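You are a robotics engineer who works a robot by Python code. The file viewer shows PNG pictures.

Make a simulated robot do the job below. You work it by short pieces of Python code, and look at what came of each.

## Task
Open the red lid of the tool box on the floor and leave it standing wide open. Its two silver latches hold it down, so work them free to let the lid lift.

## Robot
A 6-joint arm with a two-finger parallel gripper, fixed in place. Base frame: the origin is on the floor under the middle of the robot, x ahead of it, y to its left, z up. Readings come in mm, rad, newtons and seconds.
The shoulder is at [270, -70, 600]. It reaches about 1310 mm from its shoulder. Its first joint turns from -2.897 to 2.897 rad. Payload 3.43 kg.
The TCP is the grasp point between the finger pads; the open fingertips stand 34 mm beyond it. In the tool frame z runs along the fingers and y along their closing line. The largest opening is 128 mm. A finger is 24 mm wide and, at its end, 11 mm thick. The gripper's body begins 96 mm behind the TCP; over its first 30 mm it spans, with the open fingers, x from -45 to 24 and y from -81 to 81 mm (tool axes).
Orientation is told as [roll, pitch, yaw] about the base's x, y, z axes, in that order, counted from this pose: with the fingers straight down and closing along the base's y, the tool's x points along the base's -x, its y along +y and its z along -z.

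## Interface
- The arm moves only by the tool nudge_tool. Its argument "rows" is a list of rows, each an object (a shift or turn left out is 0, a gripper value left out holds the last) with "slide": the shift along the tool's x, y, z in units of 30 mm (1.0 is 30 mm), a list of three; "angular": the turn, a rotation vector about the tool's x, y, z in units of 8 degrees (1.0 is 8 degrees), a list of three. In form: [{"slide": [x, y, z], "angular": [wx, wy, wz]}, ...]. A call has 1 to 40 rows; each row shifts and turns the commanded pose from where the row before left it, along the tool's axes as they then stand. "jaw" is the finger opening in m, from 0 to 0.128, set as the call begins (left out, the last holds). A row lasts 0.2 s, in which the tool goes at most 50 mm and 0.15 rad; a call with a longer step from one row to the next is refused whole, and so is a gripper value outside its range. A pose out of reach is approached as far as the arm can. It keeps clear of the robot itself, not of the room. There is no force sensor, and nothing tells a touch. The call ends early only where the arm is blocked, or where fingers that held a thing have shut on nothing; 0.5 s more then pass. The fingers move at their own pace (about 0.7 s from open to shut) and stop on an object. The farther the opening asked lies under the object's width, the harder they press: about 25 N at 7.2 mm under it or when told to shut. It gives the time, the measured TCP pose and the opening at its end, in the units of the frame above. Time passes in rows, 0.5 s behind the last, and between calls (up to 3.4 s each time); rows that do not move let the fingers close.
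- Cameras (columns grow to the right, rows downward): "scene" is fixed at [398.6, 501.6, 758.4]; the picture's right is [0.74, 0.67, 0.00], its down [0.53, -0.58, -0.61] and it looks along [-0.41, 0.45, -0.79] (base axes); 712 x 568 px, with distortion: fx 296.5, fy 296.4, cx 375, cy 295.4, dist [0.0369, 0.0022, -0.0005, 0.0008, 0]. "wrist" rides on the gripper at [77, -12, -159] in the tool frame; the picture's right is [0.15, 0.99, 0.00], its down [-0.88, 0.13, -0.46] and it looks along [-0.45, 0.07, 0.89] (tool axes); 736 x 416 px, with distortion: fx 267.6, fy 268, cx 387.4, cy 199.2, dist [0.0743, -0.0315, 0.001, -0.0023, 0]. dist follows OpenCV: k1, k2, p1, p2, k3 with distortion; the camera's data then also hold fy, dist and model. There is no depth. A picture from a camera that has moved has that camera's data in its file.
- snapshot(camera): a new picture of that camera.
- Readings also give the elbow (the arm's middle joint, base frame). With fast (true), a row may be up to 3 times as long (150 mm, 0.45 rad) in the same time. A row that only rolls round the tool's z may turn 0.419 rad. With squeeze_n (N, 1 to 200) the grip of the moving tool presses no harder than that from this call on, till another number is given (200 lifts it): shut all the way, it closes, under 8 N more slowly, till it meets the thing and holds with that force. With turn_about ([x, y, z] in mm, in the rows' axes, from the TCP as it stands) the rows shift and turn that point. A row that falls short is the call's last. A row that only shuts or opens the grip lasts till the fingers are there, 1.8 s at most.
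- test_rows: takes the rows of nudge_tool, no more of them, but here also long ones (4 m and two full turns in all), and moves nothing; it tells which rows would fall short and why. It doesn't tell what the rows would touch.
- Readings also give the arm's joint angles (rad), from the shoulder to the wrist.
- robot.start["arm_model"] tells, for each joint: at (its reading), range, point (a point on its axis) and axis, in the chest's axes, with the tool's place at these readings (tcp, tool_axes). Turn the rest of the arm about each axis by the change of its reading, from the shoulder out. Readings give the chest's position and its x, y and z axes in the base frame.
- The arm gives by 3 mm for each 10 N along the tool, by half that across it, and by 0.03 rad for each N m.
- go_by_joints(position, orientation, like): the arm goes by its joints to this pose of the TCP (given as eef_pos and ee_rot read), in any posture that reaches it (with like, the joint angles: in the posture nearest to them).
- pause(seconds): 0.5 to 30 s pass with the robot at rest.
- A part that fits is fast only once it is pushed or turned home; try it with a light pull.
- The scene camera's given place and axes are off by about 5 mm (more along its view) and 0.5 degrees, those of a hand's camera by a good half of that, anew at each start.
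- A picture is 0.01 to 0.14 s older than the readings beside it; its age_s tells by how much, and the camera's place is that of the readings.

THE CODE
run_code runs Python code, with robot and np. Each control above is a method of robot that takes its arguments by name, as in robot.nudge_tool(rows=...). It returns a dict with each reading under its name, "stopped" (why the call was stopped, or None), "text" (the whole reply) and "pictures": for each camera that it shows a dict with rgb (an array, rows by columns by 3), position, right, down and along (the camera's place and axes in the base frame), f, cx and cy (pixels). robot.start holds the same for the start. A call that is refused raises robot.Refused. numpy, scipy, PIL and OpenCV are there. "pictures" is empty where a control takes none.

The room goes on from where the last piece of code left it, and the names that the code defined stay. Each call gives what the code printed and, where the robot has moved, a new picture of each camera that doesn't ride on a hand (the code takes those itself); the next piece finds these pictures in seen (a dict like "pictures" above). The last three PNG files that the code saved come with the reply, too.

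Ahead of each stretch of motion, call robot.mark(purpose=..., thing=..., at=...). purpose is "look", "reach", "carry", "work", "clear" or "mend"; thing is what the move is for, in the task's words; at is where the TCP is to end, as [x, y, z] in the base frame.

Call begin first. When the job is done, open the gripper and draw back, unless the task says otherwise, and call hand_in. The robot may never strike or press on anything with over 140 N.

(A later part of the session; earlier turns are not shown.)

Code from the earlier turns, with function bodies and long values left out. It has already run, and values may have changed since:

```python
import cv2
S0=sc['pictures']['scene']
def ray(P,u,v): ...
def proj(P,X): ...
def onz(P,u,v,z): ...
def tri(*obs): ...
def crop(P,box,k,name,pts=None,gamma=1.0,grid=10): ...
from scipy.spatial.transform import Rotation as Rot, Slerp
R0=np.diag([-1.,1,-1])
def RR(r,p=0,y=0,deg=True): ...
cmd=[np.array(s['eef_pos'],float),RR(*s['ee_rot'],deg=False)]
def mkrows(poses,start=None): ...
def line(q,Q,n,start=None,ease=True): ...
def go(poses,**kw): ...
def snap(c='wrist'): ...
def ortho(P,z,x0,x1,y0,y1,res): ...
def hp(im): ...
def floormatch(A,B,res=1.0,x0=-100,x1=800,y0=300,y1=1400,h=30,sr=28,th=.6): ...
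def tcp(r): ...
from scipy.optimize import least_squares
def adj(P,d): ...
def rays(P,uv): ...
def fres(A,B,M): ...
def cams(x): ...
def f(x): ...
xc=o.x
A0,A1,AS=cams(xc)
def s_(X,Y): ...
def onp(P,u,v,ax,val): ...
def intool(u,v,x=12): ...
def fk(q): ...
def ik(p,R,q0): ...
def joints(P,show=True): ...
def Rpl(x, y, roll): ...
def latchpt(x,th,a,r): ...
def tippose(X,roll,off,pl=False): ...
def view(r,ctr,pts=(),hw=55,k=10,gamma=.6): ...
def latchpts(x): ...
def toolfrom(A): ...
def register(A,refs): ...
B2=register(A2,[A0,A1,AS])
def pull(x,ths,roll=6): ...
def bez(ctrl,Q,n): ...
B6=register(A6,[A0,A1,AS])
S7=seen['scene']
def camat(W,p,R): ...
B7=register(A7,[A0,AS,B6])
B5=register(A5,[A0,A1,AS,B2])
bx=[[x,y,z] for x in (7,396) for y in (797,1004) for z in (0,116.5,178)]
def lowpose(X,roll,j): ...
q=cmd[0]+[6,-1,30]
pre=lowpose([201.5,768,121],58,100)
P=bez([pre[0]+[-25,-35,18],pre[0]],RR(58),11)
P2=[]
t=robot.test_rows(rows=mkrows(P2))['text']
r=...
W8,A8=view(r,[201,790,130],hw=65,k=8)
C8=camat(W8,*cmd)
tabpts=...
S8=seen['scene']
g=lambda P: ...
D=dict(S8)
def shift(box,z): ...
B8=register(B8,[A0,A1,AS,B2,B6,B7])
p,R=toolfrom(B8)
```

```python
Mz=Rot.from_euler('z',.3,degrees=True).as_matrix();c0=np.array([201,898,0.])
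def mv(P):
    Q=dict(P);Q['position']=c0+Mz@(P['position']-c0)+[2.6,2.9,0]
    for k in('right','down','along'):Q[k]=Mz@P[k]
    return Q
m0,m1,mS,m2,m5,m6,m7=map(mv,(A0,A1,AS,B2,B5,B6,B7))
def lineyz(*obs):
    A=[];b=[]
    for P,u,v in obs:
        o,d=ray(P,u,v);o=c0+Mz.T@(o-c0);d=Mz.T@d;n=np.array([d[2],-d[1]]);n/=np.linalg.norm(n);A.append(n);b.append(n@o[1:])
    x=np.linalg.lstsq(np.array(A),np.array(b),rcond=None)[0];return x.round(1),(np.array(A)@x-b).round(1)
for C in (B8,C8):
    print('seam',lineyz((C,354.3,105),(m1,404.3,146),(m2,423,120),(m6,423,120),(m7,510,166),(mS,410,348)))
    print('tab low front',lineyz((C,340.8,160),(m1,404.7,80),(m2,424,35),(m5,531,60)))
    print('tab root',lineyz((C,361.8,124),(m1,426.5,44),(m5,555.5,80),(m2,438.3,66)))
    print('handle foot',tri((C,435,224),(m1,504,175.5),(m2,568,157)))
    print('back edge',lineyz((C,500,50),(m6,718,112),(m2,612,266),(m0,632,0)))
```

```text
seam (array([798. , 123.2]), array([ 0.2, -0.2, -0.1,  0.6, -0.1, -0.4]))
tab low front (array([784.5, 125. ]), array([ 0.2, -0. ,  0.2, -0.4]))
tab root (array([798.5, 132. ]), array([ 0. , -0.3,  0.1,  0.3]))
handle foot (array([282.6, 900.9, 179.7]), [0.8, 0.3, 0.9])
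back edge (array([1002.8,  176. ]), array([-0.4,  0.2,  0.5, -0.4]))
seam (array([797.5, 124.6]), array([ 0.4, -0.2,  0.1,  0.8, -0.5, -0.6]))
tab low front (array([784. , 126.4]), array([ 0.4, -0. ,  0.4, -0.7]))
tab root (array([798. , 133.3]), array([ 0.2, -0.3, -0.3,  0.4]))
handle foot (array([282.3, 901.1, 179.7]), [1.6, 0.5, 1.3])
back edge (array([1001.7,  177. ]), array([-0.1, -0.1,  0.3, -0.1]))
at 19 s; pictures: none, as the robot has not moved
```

```python
H=np.array([1005,124.]);XL=204.
def lidpt(al,u,w,x=XL):
    a=np.radians(al);return np.array([x,H[0]-u*np.cos(a)+w*np.sin(a),H[1]+u*np.sin(a)+w*np.cos(a)])
def lidpose(al,j,sup=None,rest='low',roll=None):
    roll=58-28*al/105 if roll is None else roll
    sup=np.interp(al,[0,10,40],[29,24,25]) if sup is None else sup
    t=np.radians(roll);d=np.array([0,np.sin(t),-np.cos(t)]);n=np.array([0,np.cos(t),np.sin(t)])
    cd=lidpt(al,206,55)@d+sup-34
    cn=min(lidpt(al,221,0)@n,lidpt(al,203,0)@n)+j/2 if rest=='low' else lidpt(al,206,55)@n-j/2
    p=cd*d+cn*n+[XL+2,0,0];return p,Rpl(p[0],p[1],roll)
inn=lowpose([XL,794.5,113],58,100)
robot.mark(purpose='reach',thing='red lid',at=inn[0].tolist())
r=go(line(*inn,4))
P=[lidpose(a,100) for a in range(0,51,5)]+[lidpose(a,64,rest='up') for a in range(60,121,5)]
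joints(P)
for p,R in P[:11]: print((p+R@[0,-50,34]).round(1),(p+R@[0,50,34]).round(1))
print(robot.test_rows(rows=mkrows(P))['text'])
W9,A9=view(r,[204,790,130],hw=65,k=8)
```

```text
stopped None t 20.3 pos [205.2, 792.3, 173.7] rot [57.9  1.9  3.4] w 100.1 err [-1.   0.1  0.3] q [-1.644, 1.161, 0.0, 1.848, -0.007, -0.881, 1.613]
[206.  792.3 177.8] [58.1  1.9  3.1] [-1.65  1.16 -0.    1.85  0.   -0.88  1.61]
[206.  795.3 196.2] [56.7  2.   3. ] [-1.65  1.12  0.    1.86  0.   -0.83  1.61]
[206.  799.9 214.5] [55.4  2.   2.9] [-1.64  1.09  0.    1.86  0.   -0.77  1.61]
[206.  808.3 230.8] [54.   2.   2.8] [-1.64  1.06  0.    1.85  0.   -0.71  1.61]
[206.  818.3 246.5] [52.7  2.   2.6] [-1.64  1.03  0.    1.84  0.   -0.65  1.61]
[206.  829.8 261.4] [51.4  2.   2.5] [-1.64  1.01 -0.    1.81  0.   -0.58  1.62]
[206.  842.6 275.4] [50.   2.   2.4] [-1.64  0.99 -0.    1.78  0.   -0.51  1.62]
[206.  856.7 288.5] [48.7  2.   2.2] [-1.64  0.98 -0.    1.74  0.   -0.43  1.62]
[206.  872.1 300.5] [47.4  2.   2.1] [-1.64  0.97 -0.    1.7   0.   -0.36  1.62]
[206.  888.2 311.2] [46.   1.9  2. ] [-1.64  0.97 -0.    1.65  0.   -0.28  1.62]
[206.  904.8 320. ] [44.7  1.9  1.9] [-1.64  0.97 -0.    1.6   0.   -0.21  1.62]
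[206.  919.8 315.2] [42.   1.9  1.7] [-1.64  1.    0.    1.53  0.   -0.12  1.62]
[206.  937.7 319.9] [40.7  1.8  1.6] [-1.63  1.01  0.    1.47  0.   -0.05  1.62]
[206.  955.8 323.1] [39.4  1.8  1.4] [-1.63  1.03  0.    1.4  -0.    0.03  1.62]
[206.  974.1 324.6] [38.   1.7  1.3] [-1.63  1.06  0.    1.32 -0.    0.1   1.62]
[206.  992.4 324.5] [36.7  1.7  1.2] [-1.63  1.09  0.    1.24 -0.    0.17  1.62]
[ 206.  1010.5  322.8] [35.3  1.6  1.1] [-1.63  1.12 -0.    1.15 -0.    0.25  1.62]
[ 206.  1028.4  319.6] [34.   1.6  1.1] [-1.63  1.16 -0.    1.06 -0.    0.33  1.62]
[ 206.  1045.9  314.7] [32.7  1.5  1. ] [-1.63  1.21 -0.    0.95 -0.    0.41  1.62]
[ 206.  1062.9  308.4] [31.3  1.4  0.9] [-1.63  1.26 -0.    0.84 -0.    0.49  1.62]
[ 206.  1079.2  300.5] [30.   1.4  0.8] [-1.63  1.33 -0.    0.7  -0.    0.59  1.62]
[ 206.  1094.7  291.3] [28.7  1.3  0.7] [-1.63  1.42 -0.    0.51 -0.    0.71  1.62]
[ 206.  1109.3  280.8] [27.3  1.3  0.7] [-1.63  1.58 -0.    0.17 -0.    0.9   1.62]
[ 206.  1122.9  269. ] [26.   1.2  0.6] [-1.62  1.59 -0.    0.17 -0.    0.88  1.62]
[203.8 794.6 117.4] [203.8 847.6 202.2]
[203.9 796.1 135.8] [203.9 851.1 219.4]
[203.9 799.4 154.1] [203.9 856.3 236.3]
[204.  806.4 170.4] [204.  865.2 251.3]
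[204.  815.  186.1] [204.  875.6 265.6]
[204.1 825.  201.1] [204.1 887.5 279.2]
[204.2 836.5 215.3] [204.2 900.7 291.9]
[204.2 849.2 228.6] [204.2 915.3 303.6]
[204.3 863.2 240.7] [204.3 931.  314.3]
[204.4 877.9 251.6] [204.4 947.4 323.6]
[204.4 893.1 260.7] [204.4 964.2 331. ]
would fall short: row 23, 24 (row 23: the arm is stretched; short by 5.0 mm and 0.0 rad; no clear posture reaches the last pose from here)
far tip inner [202.76 847.66 197.99] near tip inner [203.02 794.35 113.27]
at 20 s; pictures: scene, w.png, a.png
```

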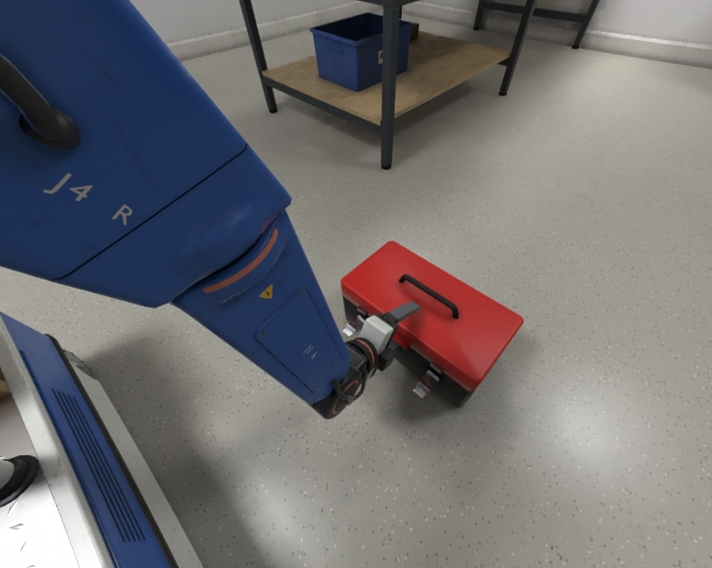

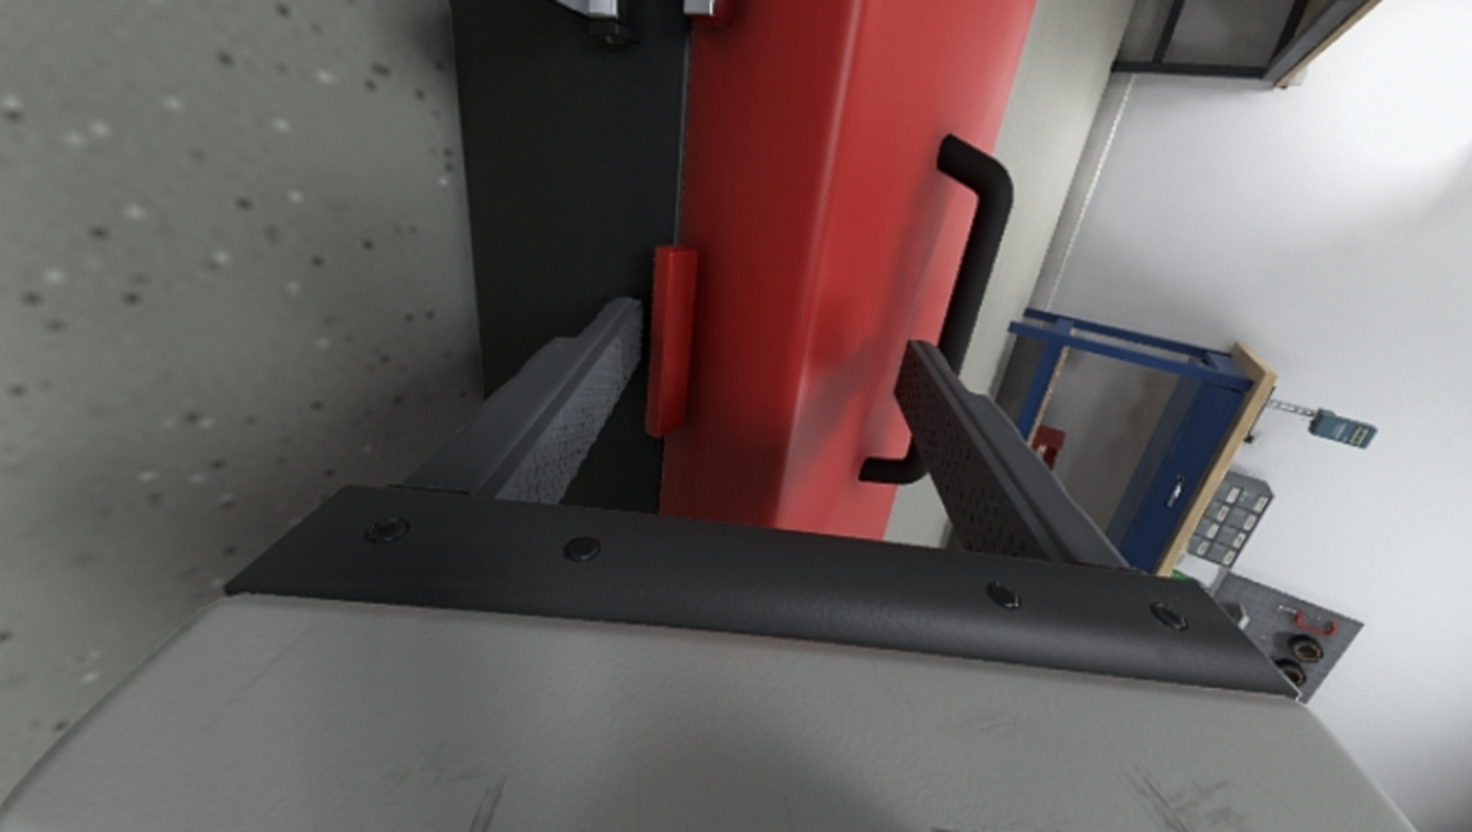

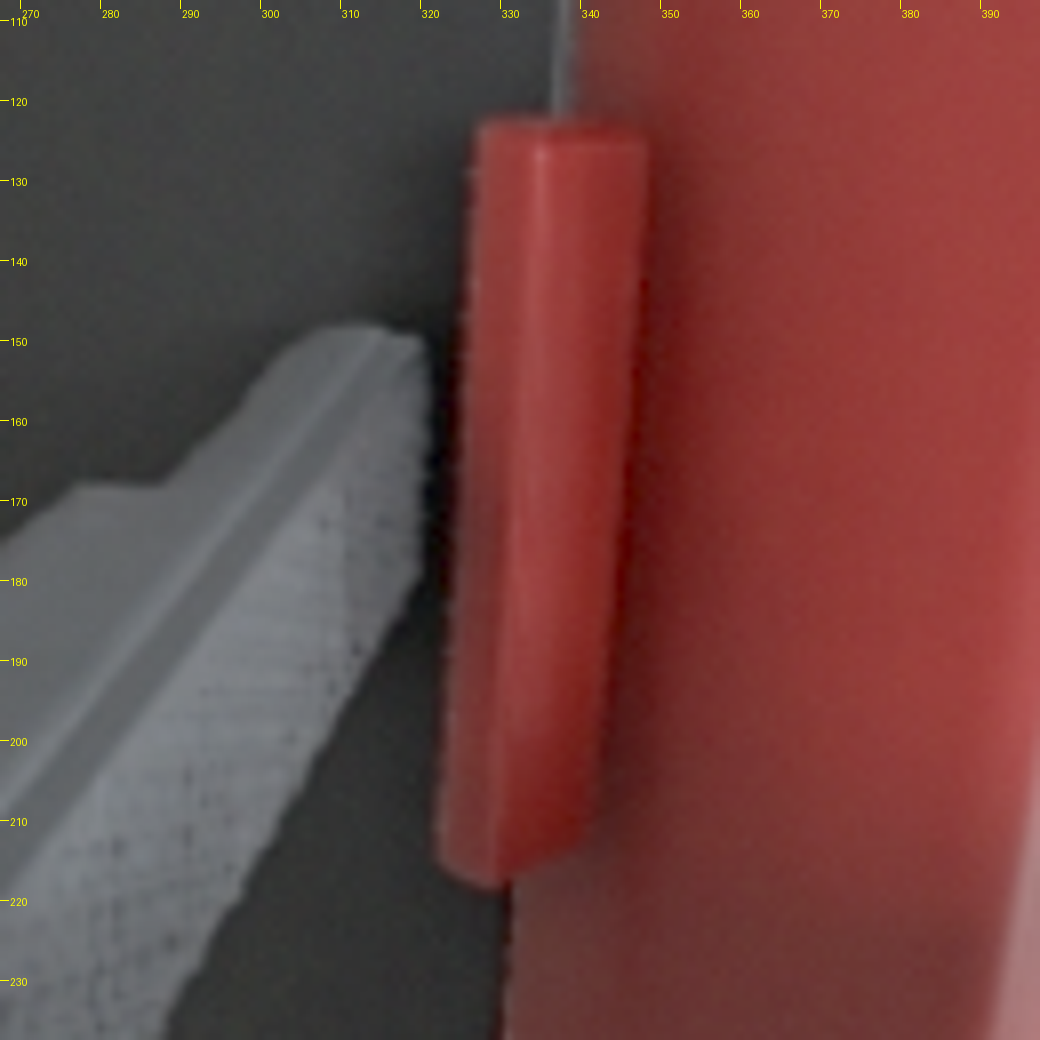

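```python
P=[lidpose(a,100,sup=np.interp(a,[0,5,15,40],[29,27.5,26,25])) for a in [0,1.5,4,8,13,19,25,31,37,43,47.5,50]]
robot.mark(purpose='work',thing='red lid',at=P[-1][0].tolist())
r=go(P)
W10,A10=view(r,lidpt(50,206,25),hw=90,k=6)
def lidpts(al): return [lidpt(al,u,w,x) for x,u,w in [(169,221,0),(238,221,0),(169,221,8),(169,206,8),(140,206,0),(270,206,0),(126,104,55),(283,104,55),(140,204,53),(270,204,53)]]
C10=camat(W10,*cmd)
crop(C10,(230,0,530,280),4,'a.png',gamma=.6,pts=proj(C10,lidpts(50)))
```

```text
stopped None t 23.2 pos [205.3, 904.5, 319.1] rot [44.5  2.   1.8] w 100.5 err [-0.7 -0.3 -0.9] q [-1.639, 0.969, 0.0, 1.6, 0.009, -0.206, 1.611]
far tip inner [203.83 964.15 330.08] near tip inner [203.59 892.45 259.66]
at 23 s; pictures: scene, w.png, a.png
```

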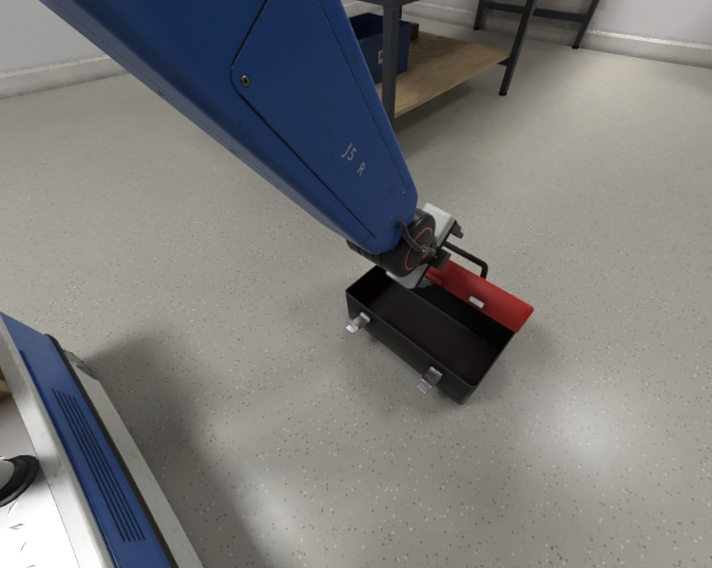

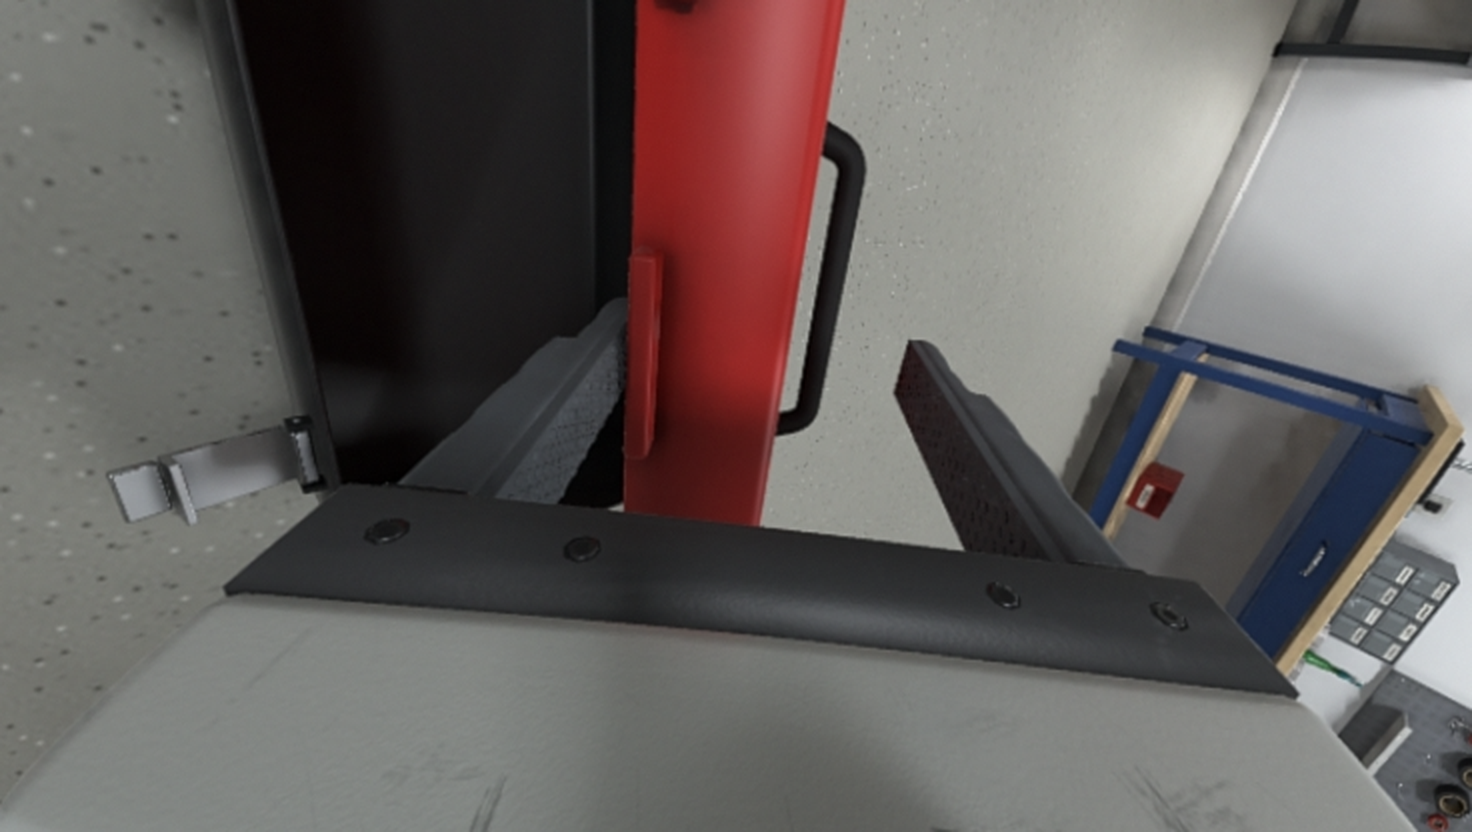

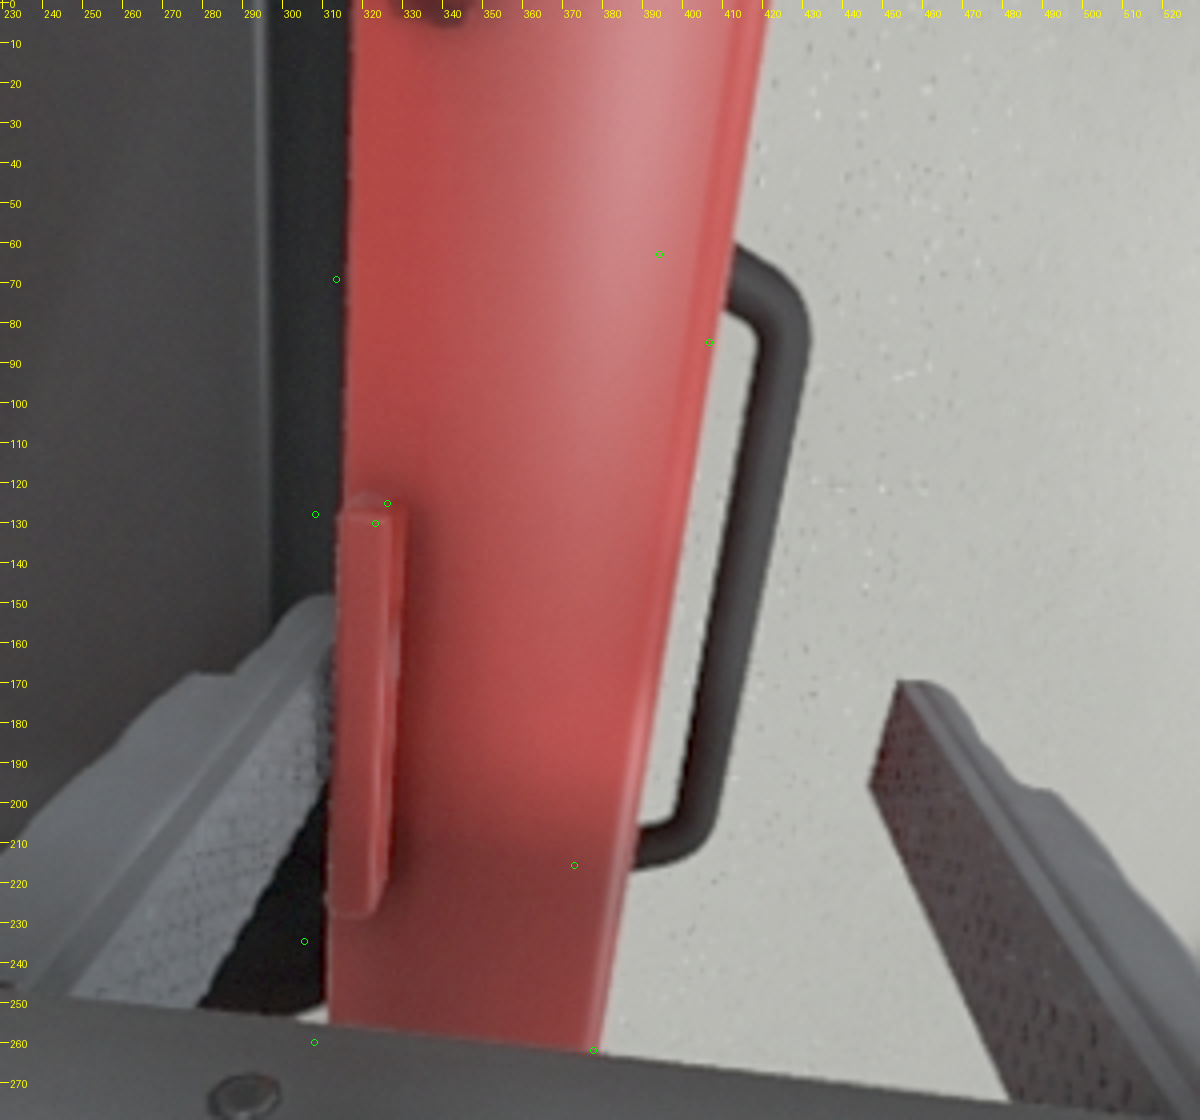

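```python
S10=seen['scene']
bx2=[[x,y,z] for x in (9.6,398.6) for y in (799,1003) for z in (0,124)]
crop(adj(S10,xc[6:12]),(330,230,550,420),6,'b.png',pts=proj(AS,bx2+lidpts(50)+[lidpt(50,206,0,398.6),lidpt(50,206,55,398.6)]),gamma=.6)
def shift(Sa,Sb,box,z,d0):
    from scipy.ndimage import map_coordinates
    x0,y0,x1,y1=box
    a=Sa['rgb'][y0:y1,x0:x1].astype(float);b=Sb['rgb'].astype(float)
    def f(d):
        X,Y=np.meshgrid(np.arange(x0,x1)+d[0],np.arange(y0,y1)+d[1])
        return (np.stack([map_coordinates(b[...,c],[Y,X],order=1) for c in range(3)],-1)*d[2]-a).ravel()
    d=least_squares(f,[*d0,1]).x;u,v=(x0+x1)/2,(y0+y1)/2
    return onz(AS,u,v,z).round(),(onz(AS,u+d[0],v+d[1],z)-onz(AS,u,v,z)).round(1)
print(shift(S0,S10,(445,398,468,412),0,(3.2,-2.2)))
print(shift(S0,S10,(338,304,349,322),10,(3.2,-2.2)))
print('W10 pin',onp(C10,148,210,2,98),'rim',onp(C10,116,5,2,124),onp(C10,167,238,2,124),'floor',onp(C10,99,5,2,0),onp(C10,145,200,2,0))
print('W9 floor edge',[onp(camat(W9,*inn),*uv,2,0) for uv in [(226,5),(241.5,195)]])
crop(C10,(40,0,330,280),4,'a.png',gamma=.6)
```

```text
(array([391., 807.,   0.]), array([ 2.4, 13.2,  0. ]))
(array([ -3., 805.,  10.]), array([ 3.9, 11.6,  0. ]))
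W10 pin [295.2 806.6  98. ] rim [122.4 813.5 124. ] [316.4 813.5 124. ] floor [119.1 813.2   0. ] [327.9 813.1   0. ]
W9 floor edge [array([105.9, 803.4,   0. ]), array([269.8, 802.7,   0. ])]
at 23 s; pictures: b.png, a.png
```

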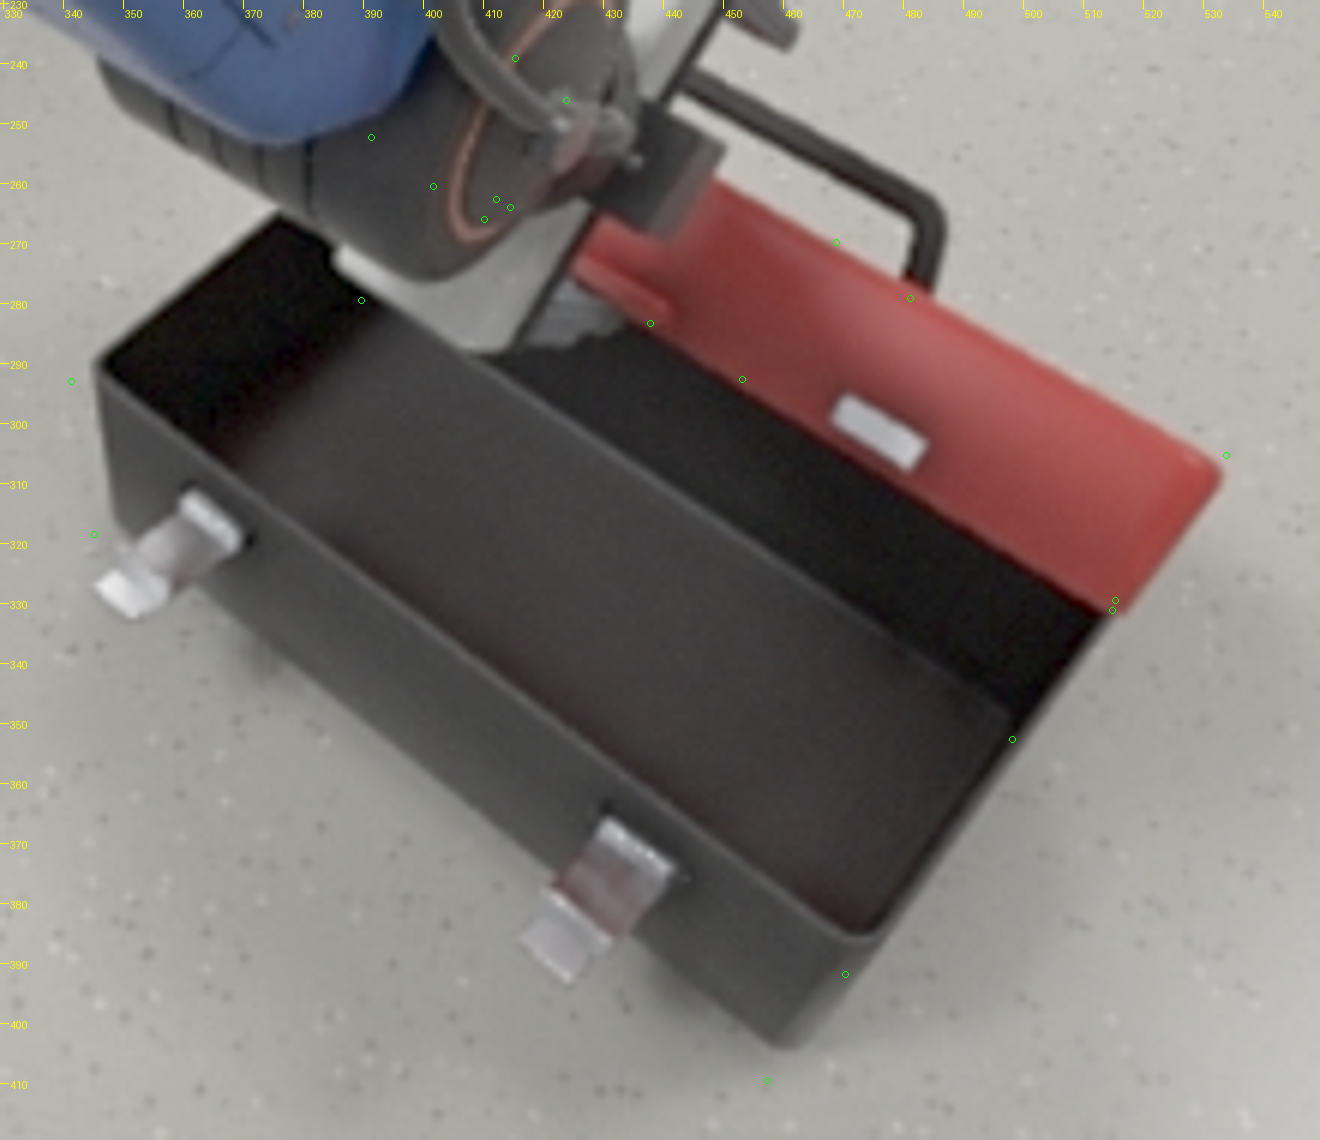

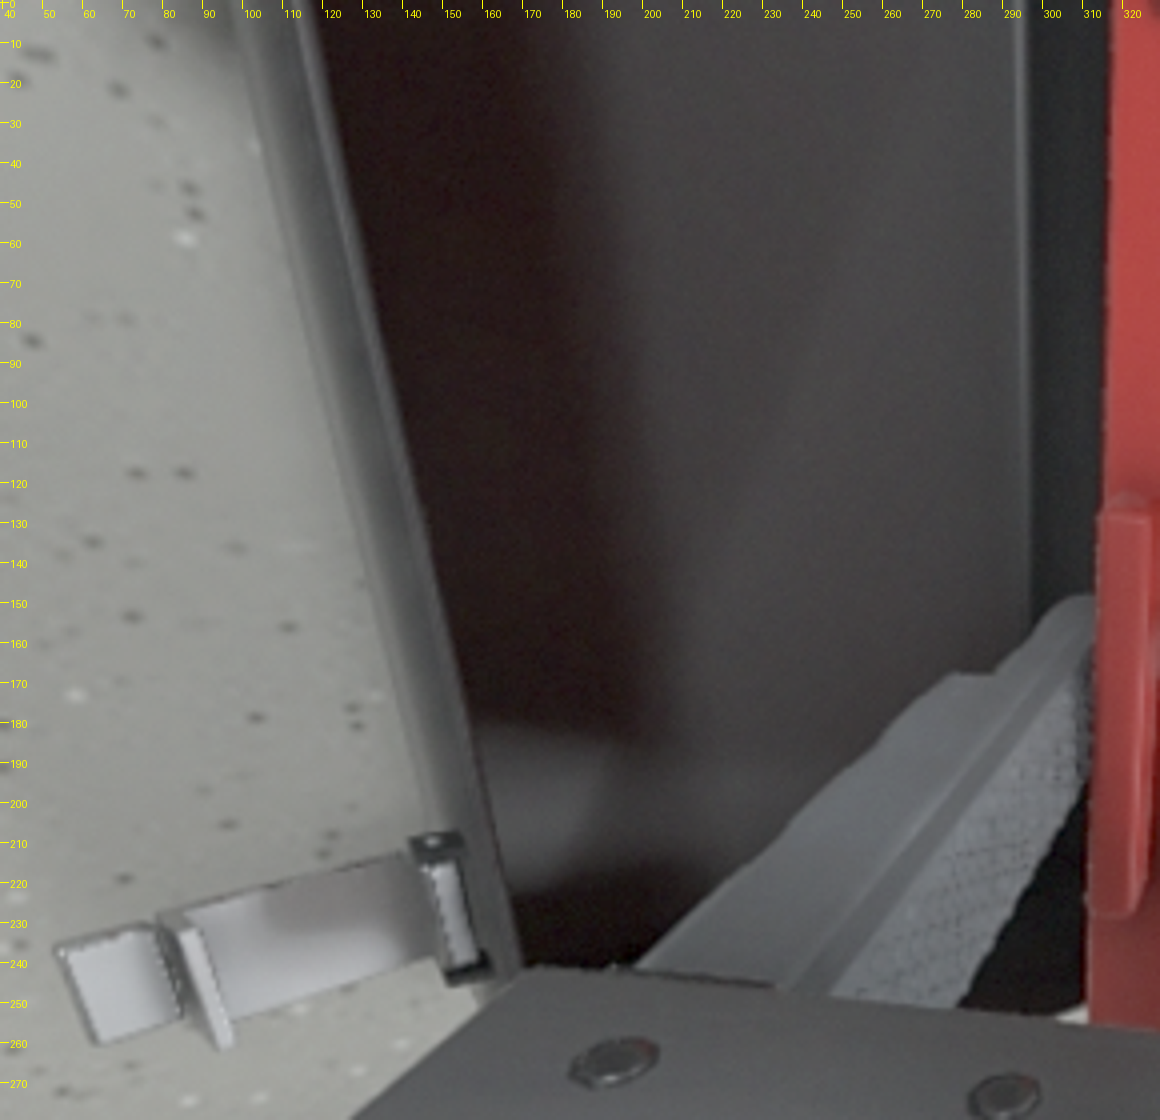

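```python
print('tab +x front top',tri((C10,322.5,228.5),(AS,440.5,281)))
print('rim',lineyz((C10,315.8,70),(AS,480,309)),'keeper..')
print('handle bar',lineyz((C10,414,150),(AS,464,252.3)),'closed',lineyz((C8,486,135),(m1,560,90),(m2,650,80),(m0,543,90)))
print('top edge',lineyz((C10,407,85),(AS,500,288.3)))
print('inner back floor edge',onp(C10,294.5,5,2,3),onp(AS,450,314,2,3))
for Hy in (1012,1015,1018):
    for nm,X,uw in (('rim',lineyz((C10,315.8,70),(AS,480,309))[0],(Hy-809,0)),('handle',lineyz((C10,414,150),(AS,464,252.3))[0],(Hy-911,84))):
        v=X-[Hy,124];print(Hy,nm,np.hypot(*v).round(1),np.hypot(*uw).round(1),np.degrees(np.arctan2(v[1],-v[0])-np.arctan2(uw[1],uw[0])).round(1))
H=np.array([1015,124.])
# depth of the tab from its known width
for C,a,b in ((camat(W9,*inn),(335,124),(329.5,218)),(C10,(326,127.5),(322,228.5))):
    o,d1=ray(C,*a);_,d2=ray(C,*b);d1=d1/np.hypot(*d1[1:]);d2=d2/np.hypot(*d2[1:]);t=68.5/(d2[0]-d1[0]);print(o+t*d1,o+t*d2)
print(lidpt(48.5,221,8))
crop(C10,(230,0,530,280),4,'a.png',gamma=.6,pts=proj(C10,lidpts(48.5)))
```

```text
tab +x front top (array([237.5, 874.6, 292. ]), [1.5, 1.5])
rim (array([878.8, 274.5]), array([-0., -0.])) keeper..
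handle bar (array([1006.3,  259.4]), array([0., 0.])) closed (array([899.6, 207.9]), array([ 0.1, -1.1,  0.7,  0.3]))
top edge (array([901.9, 325.5]), array([-0., -0.]))
inner back floor edge [  70.4 1012.8    3. ] [ 231.8 1019.8    3. ]
1012 rim 201.0 203.0 48.5
1012 handle 135.5 131.4 47.8
1015 rim 203.0 206.0 47.9
1015 handle 135.7 133.7 47.4
1018 rim 205.0 209.0 47.2
1018 handle 135.9 136.0 46.9
[169.28 784.83 132.74] [237.78 785.18 133.14]
[168.88 874.63 292.65] [237.38 875.25 293.07]
[204.   874.55 294.82]
at 23 s; pictures: a.png
```

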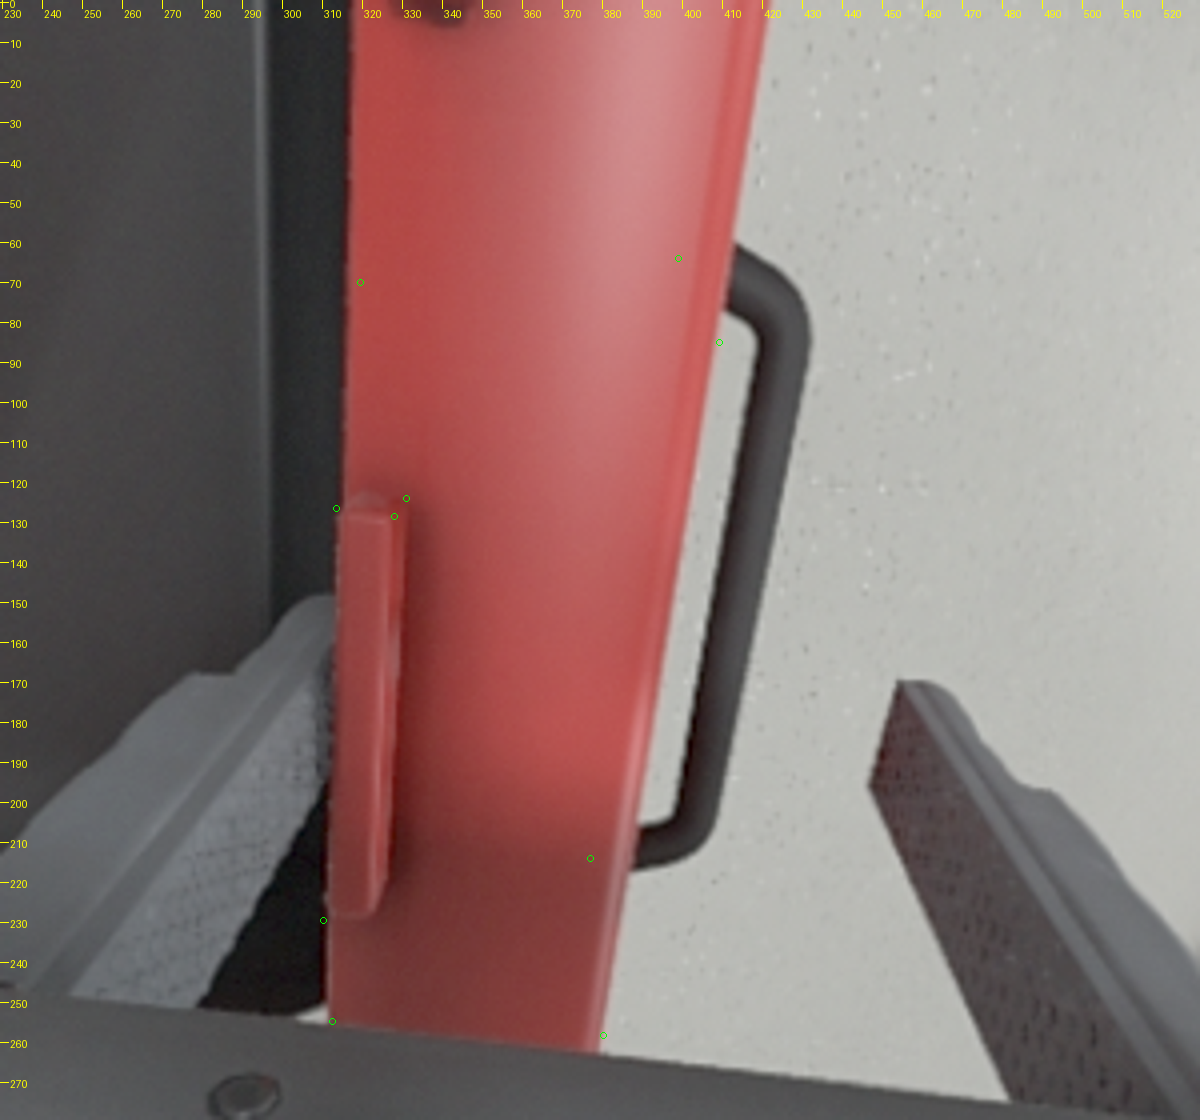

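```python
def up(a,j=60): return lidpose(a,j,sup=np.interp(a,[55,70],[11.5,24]),rest='up',roll=np.interp(a,[55,80,100,120],[44.7,34,33,35]))
P=[up(a) for a in [56.5,59.5,63.5,68.5,74,80,86,91,95,97]]
print(cmd[0]);joints(P)
t=robot.test_rows(rows=mkrows(P+[up(a) for a in (102,107,112,117)]))['text'];print(t)
robot.mark(purpose='work',thing='red lid',at=P[-1][0].tolist())
r=go(P,jaw=.060)
W11,A11=view(r,lidpt(97,206,25),hw=90,k=6)
C11=camat(W11,*cmd)
crop(C11,(230,0,530,280),4,'a.png',gamma=.6,pts=proj(C11,lidpts(97)))
```

```text
[206.   904.79 320.  ]
[206.  910.8 320.5] [44.1  1.9  1.8] [-1.64  0.98  0.    1.58  0.   -0.18  1.62]
[206.  923.1 322.8] [42.8  1.9  1.7] [-1.64  0.99  0.    1.53  0.   -0.13  1.62]
[206.  939.6 324.8] [41.1  1.8  1.6] [-1.63  1.01 -0.    1.47  0.   -0.05  1.62]
[206.  960.3 325.7] [38.9  1.8  1.4] [-1.63  1.03 -0.    1.38 -0.    0.05  1.62]
[206.  981.  327.3] [36.6  1.7  1.2] [-1.63  1.06 -0.    1.28 -0.    0.16  1.62]
[ 206.  1002.9  327.9] [34.   1.6  1.1] [-1.63  1.11 -0.    1.17 -0.    0.27  1.62]
[ 206. 1025.  325.] [33.7  1.6  1. ] [-1.63  1.15 -0.    1.07 -0.    0.33  1.62]
[ 206.  1043.   320.8] [33.5  1.5  1. ] [-1.63  1.19 -0.    0.98 -0.    0.38  1.62]
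[ 206.  1057.2  316.3] [33.3  1.5  1. ] [-1.63  1.23 -0.    0.91 -0.    0.42  1.62]
[ 206.  1064.1  313.7] [33.2  1.5  1. ] [-1.63  1.25 -0.    0.87 -0.    0.45  1.62]
every row is in reach
stopped None t 25.6 pos [205.5, 1064.8, 315.8] rot [33.2  1.4  1. ] w 61.0 err [-0.5  0.7  2.1] q [-1.628, 1.243, 0.0, 0.869, -0.003, 0.449, 1.62]
far tip inner [ 204.41 1108.93  304.08] near tip inner [ 204.5  1057.9   270.66]
at 26 s; pictures: scene, w.png, a.png
```

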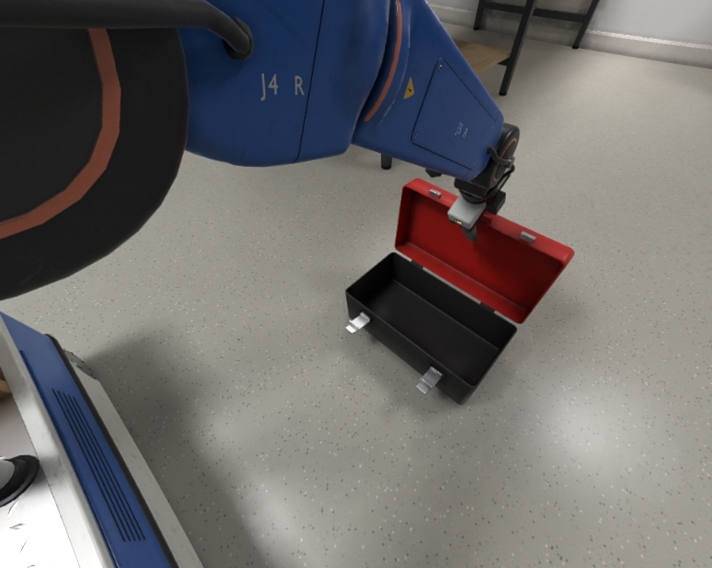

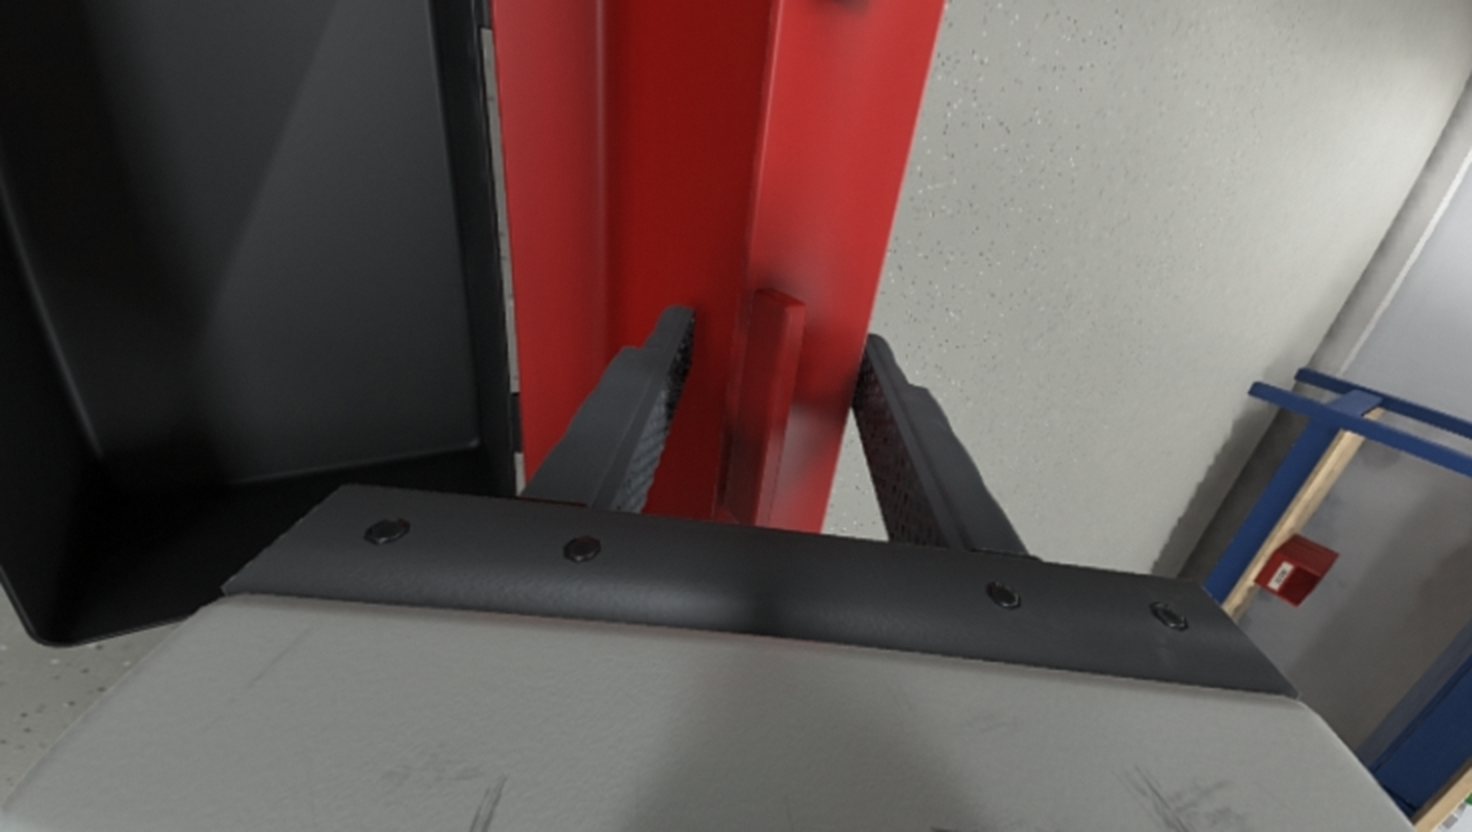

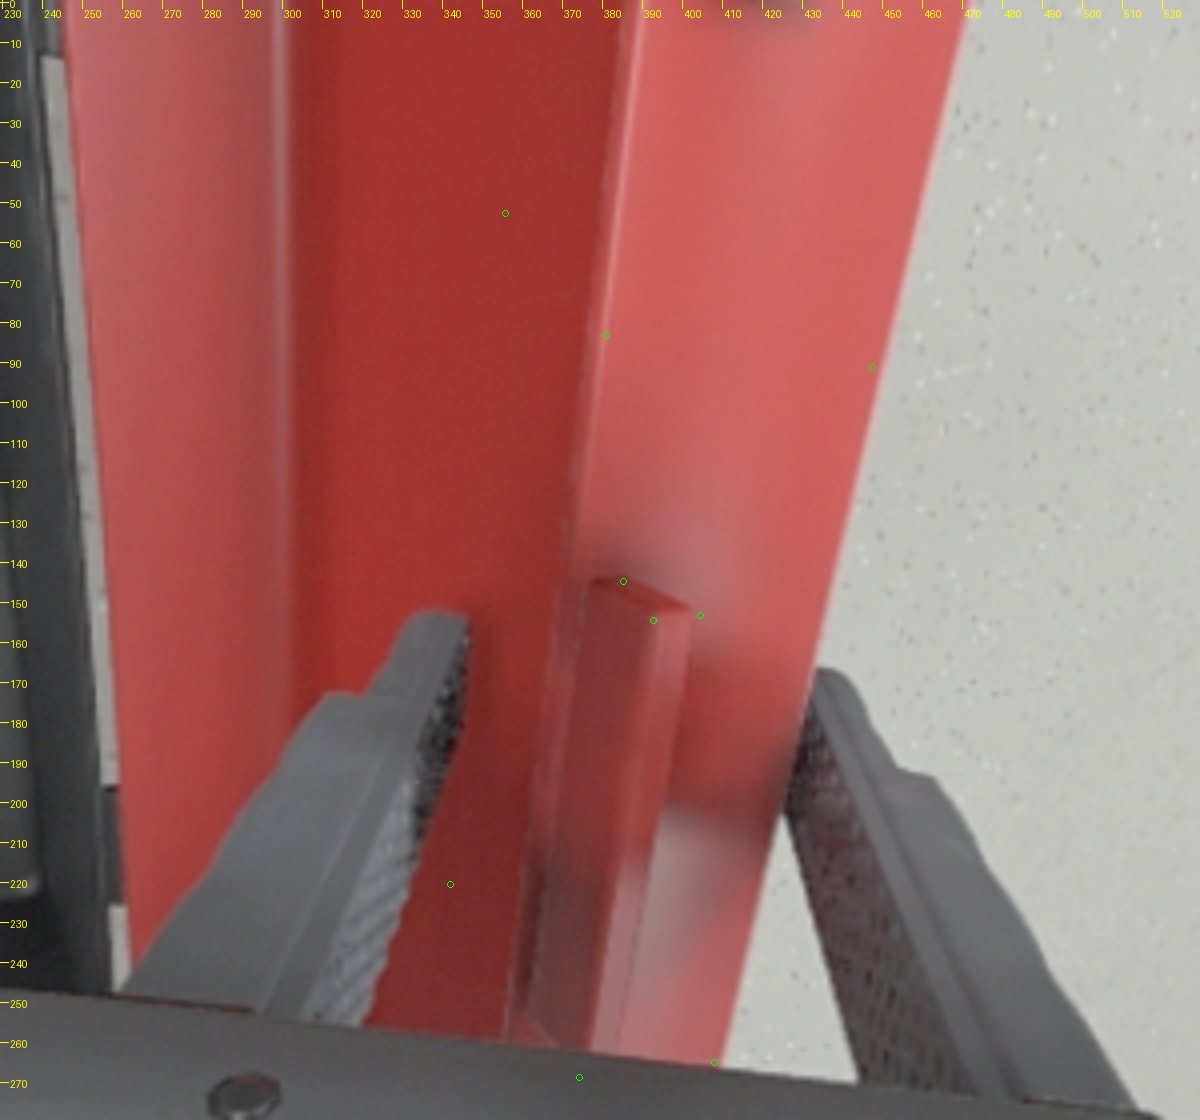

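```python
S11=seen['scene']
print(shift(S0,S11,(445,398,468,412),0,(3.2,-2.2)),shift(S0,S11,(338,304,349,322),10,(3.2,-2.2)))
def inlid(X,al):
    a=np.radians(al);v=X[1:]-H;return np.array([v@[-np.cos(a),np.sin(a)],v@[np.sin(a),np.cos(a)]]).round(1)
def up(a,j=60,sup=22,roll=None): return lidpose(a,j,sup=sup,rest='up',roll=roll or np.interp(a,[97,108,120],[33.2,31,34]))
for a,j in((104,60),(107,70),(109,72)):
    p,R=up(a,j)
    for st in (97,100,105):
        print(a,j,'stop',st,'near tip',inlid(p+R@[0,-j/2,34],st),'rim in tool',(R.T@(lidpt(st,203,-1)-p)).round(1),'tab',(R.T@(lidpt(st,221,0)-p)).round(1))
joints([up(a,70) for a in (100,104,107,110,115,120)])
```

```text
(array([391., 807.,   0.]), array([ 2.4, 13.2,  0. ])) (array([ -3., 805.,  10.]), array([ 2.6, 12.6,  0. ]))
104 60 stop 97 near tip [143.   46.7] rim in tool [  3.3 -29.6 -42.6] tab [  3.6 -17.5 -56. ]
104 60 stop 100 near tip [145.3  39.2] rim in tool [  3.1 -21.5 -35.7] tab [  3.4  -8.7 -48.5]
104 60 stop 105 near tip [148.1  26.4] rim in tool [  2.7  -8.7 -23.4] tab [  3.    5.1 -35. ]
107 70 stop 97 near tip [132.8  48.5] rim in tool [  3.5 -30.5 -51.8] tab [  3.9 -18.6 -65.3]
107 70 stop 100 near tip [135.1  41.5] rim in tool [  3.3 -22.3 -45. ] tab [  3.7  -9.7 -57.9]
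107 70 stop 105 near tip [138.2  29.6] rim in tool [  2.9  -9.4 -32.9] tab [  3.3   4.3 -44.6]
109 72 stop 97 near tip [128.2  53.7] rim in tool [  3.7 -32.7 -58.5] tab [  4.1 -20.7 -72. ]
109 72 stop 100 near tip [130.9  46.9] rim in tool [  3.5 -24.5 -51.8] tab [  3.9 -11.8 -64.6]
109 72 stop 105 near tip [134.4  35.3] rim in tool [  3.1 -11.6 -39.6] tab [  3.5   2.1 -51.3]
[ 206.  1069.   308.6] [32.6  1.5  0.9] [-1.63  1.27  0.    0.83 -0.    0.47  1.62]
[ 206.  1082.1  302.3] [31.8  1.4  0.9] [-1.63  1.32  0.    0.72 -0.    0.54  1.62]
[ 206.  1091.7  297.1] [31.2  1.4  0.9] [-1.63  1.37  0.    0.63 -0.    0.6   1.62]
[ 206.  1101.   290.7] [31.5  1.4  0.9] [-1.63  1.41  0.    0.55 -0.    0.63  1.62]
[ 206.  1116.   278.6] [32.8  1.4  0.9] [-1.63  1.49  0.    0.41 -0.    0.67  1.62]
[ 206.  1129.9  265.3] [34.   1.4  1. ] [-1.62  1.61 -0.    0.17 -0.    0.76  1.62]
at 26 s; pictures: none, as the robot has not moved
```

```python
P=[up(a,74,sup=su,roll=ro) for a,su,ro in ((101,17,32.7),(103,20,31.8),(105.5,21.5,30.9),(107.3,22,30.2),(108,22,30))]
joints(P)
robot.mark(purpose='work',thing='red lid',at=P[-1][0].tolist())
r=go(P,jaw=.074)
W12,A12=view(r,lidpt(105,206,25),hw=90,k=6)
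C12=camat(W12,*cmd)
crop(C12,(230,0,530,280),4,'a.png',gamma=.6,pts=proj(C12,lidpts(108)))
```

```text
[ 206. 1068.  310.] [32.7  1.5  0.9] [-1.63  1.27  0.    0.83 -0.    0.47  1.62]
[ 206.  1076.1  304.7] [31.8  1.4  0.9] [-1.63  1.3   0.    0.76 -0.    0.52  1.62]
[ 206.  1084.9  299.5] [30.9  1.4  0.8] [-1.63  1.34  0.    0.68 -0.    0.58  1.62]
[ 206.  1090.8  296.1] [30.2  1.4  0.8] [-1.63  1.38  0.    0.61 -0.    0.63  1.62]
[ 206.  1092.9  294.8] [30.   1.4  0.8] [-1.63  1.39 -0.    0.58 -0.    0.65  1.62]
stopped None t 26.9 pos [206.0, 1093.3, 296.3] rot [30.3  1.3  1. ] w 75.0 err [0.  0.4 1.5] q [-1.627, 1.382, 0.0, 0.583, -0.005, 0.644, 1.62]
far tip inner [ 204.93 1142.82  285.88] near tip inner [ 205.2  1078.07  248.03]
at 27 s; pictures: scene, w.png, a.png
```

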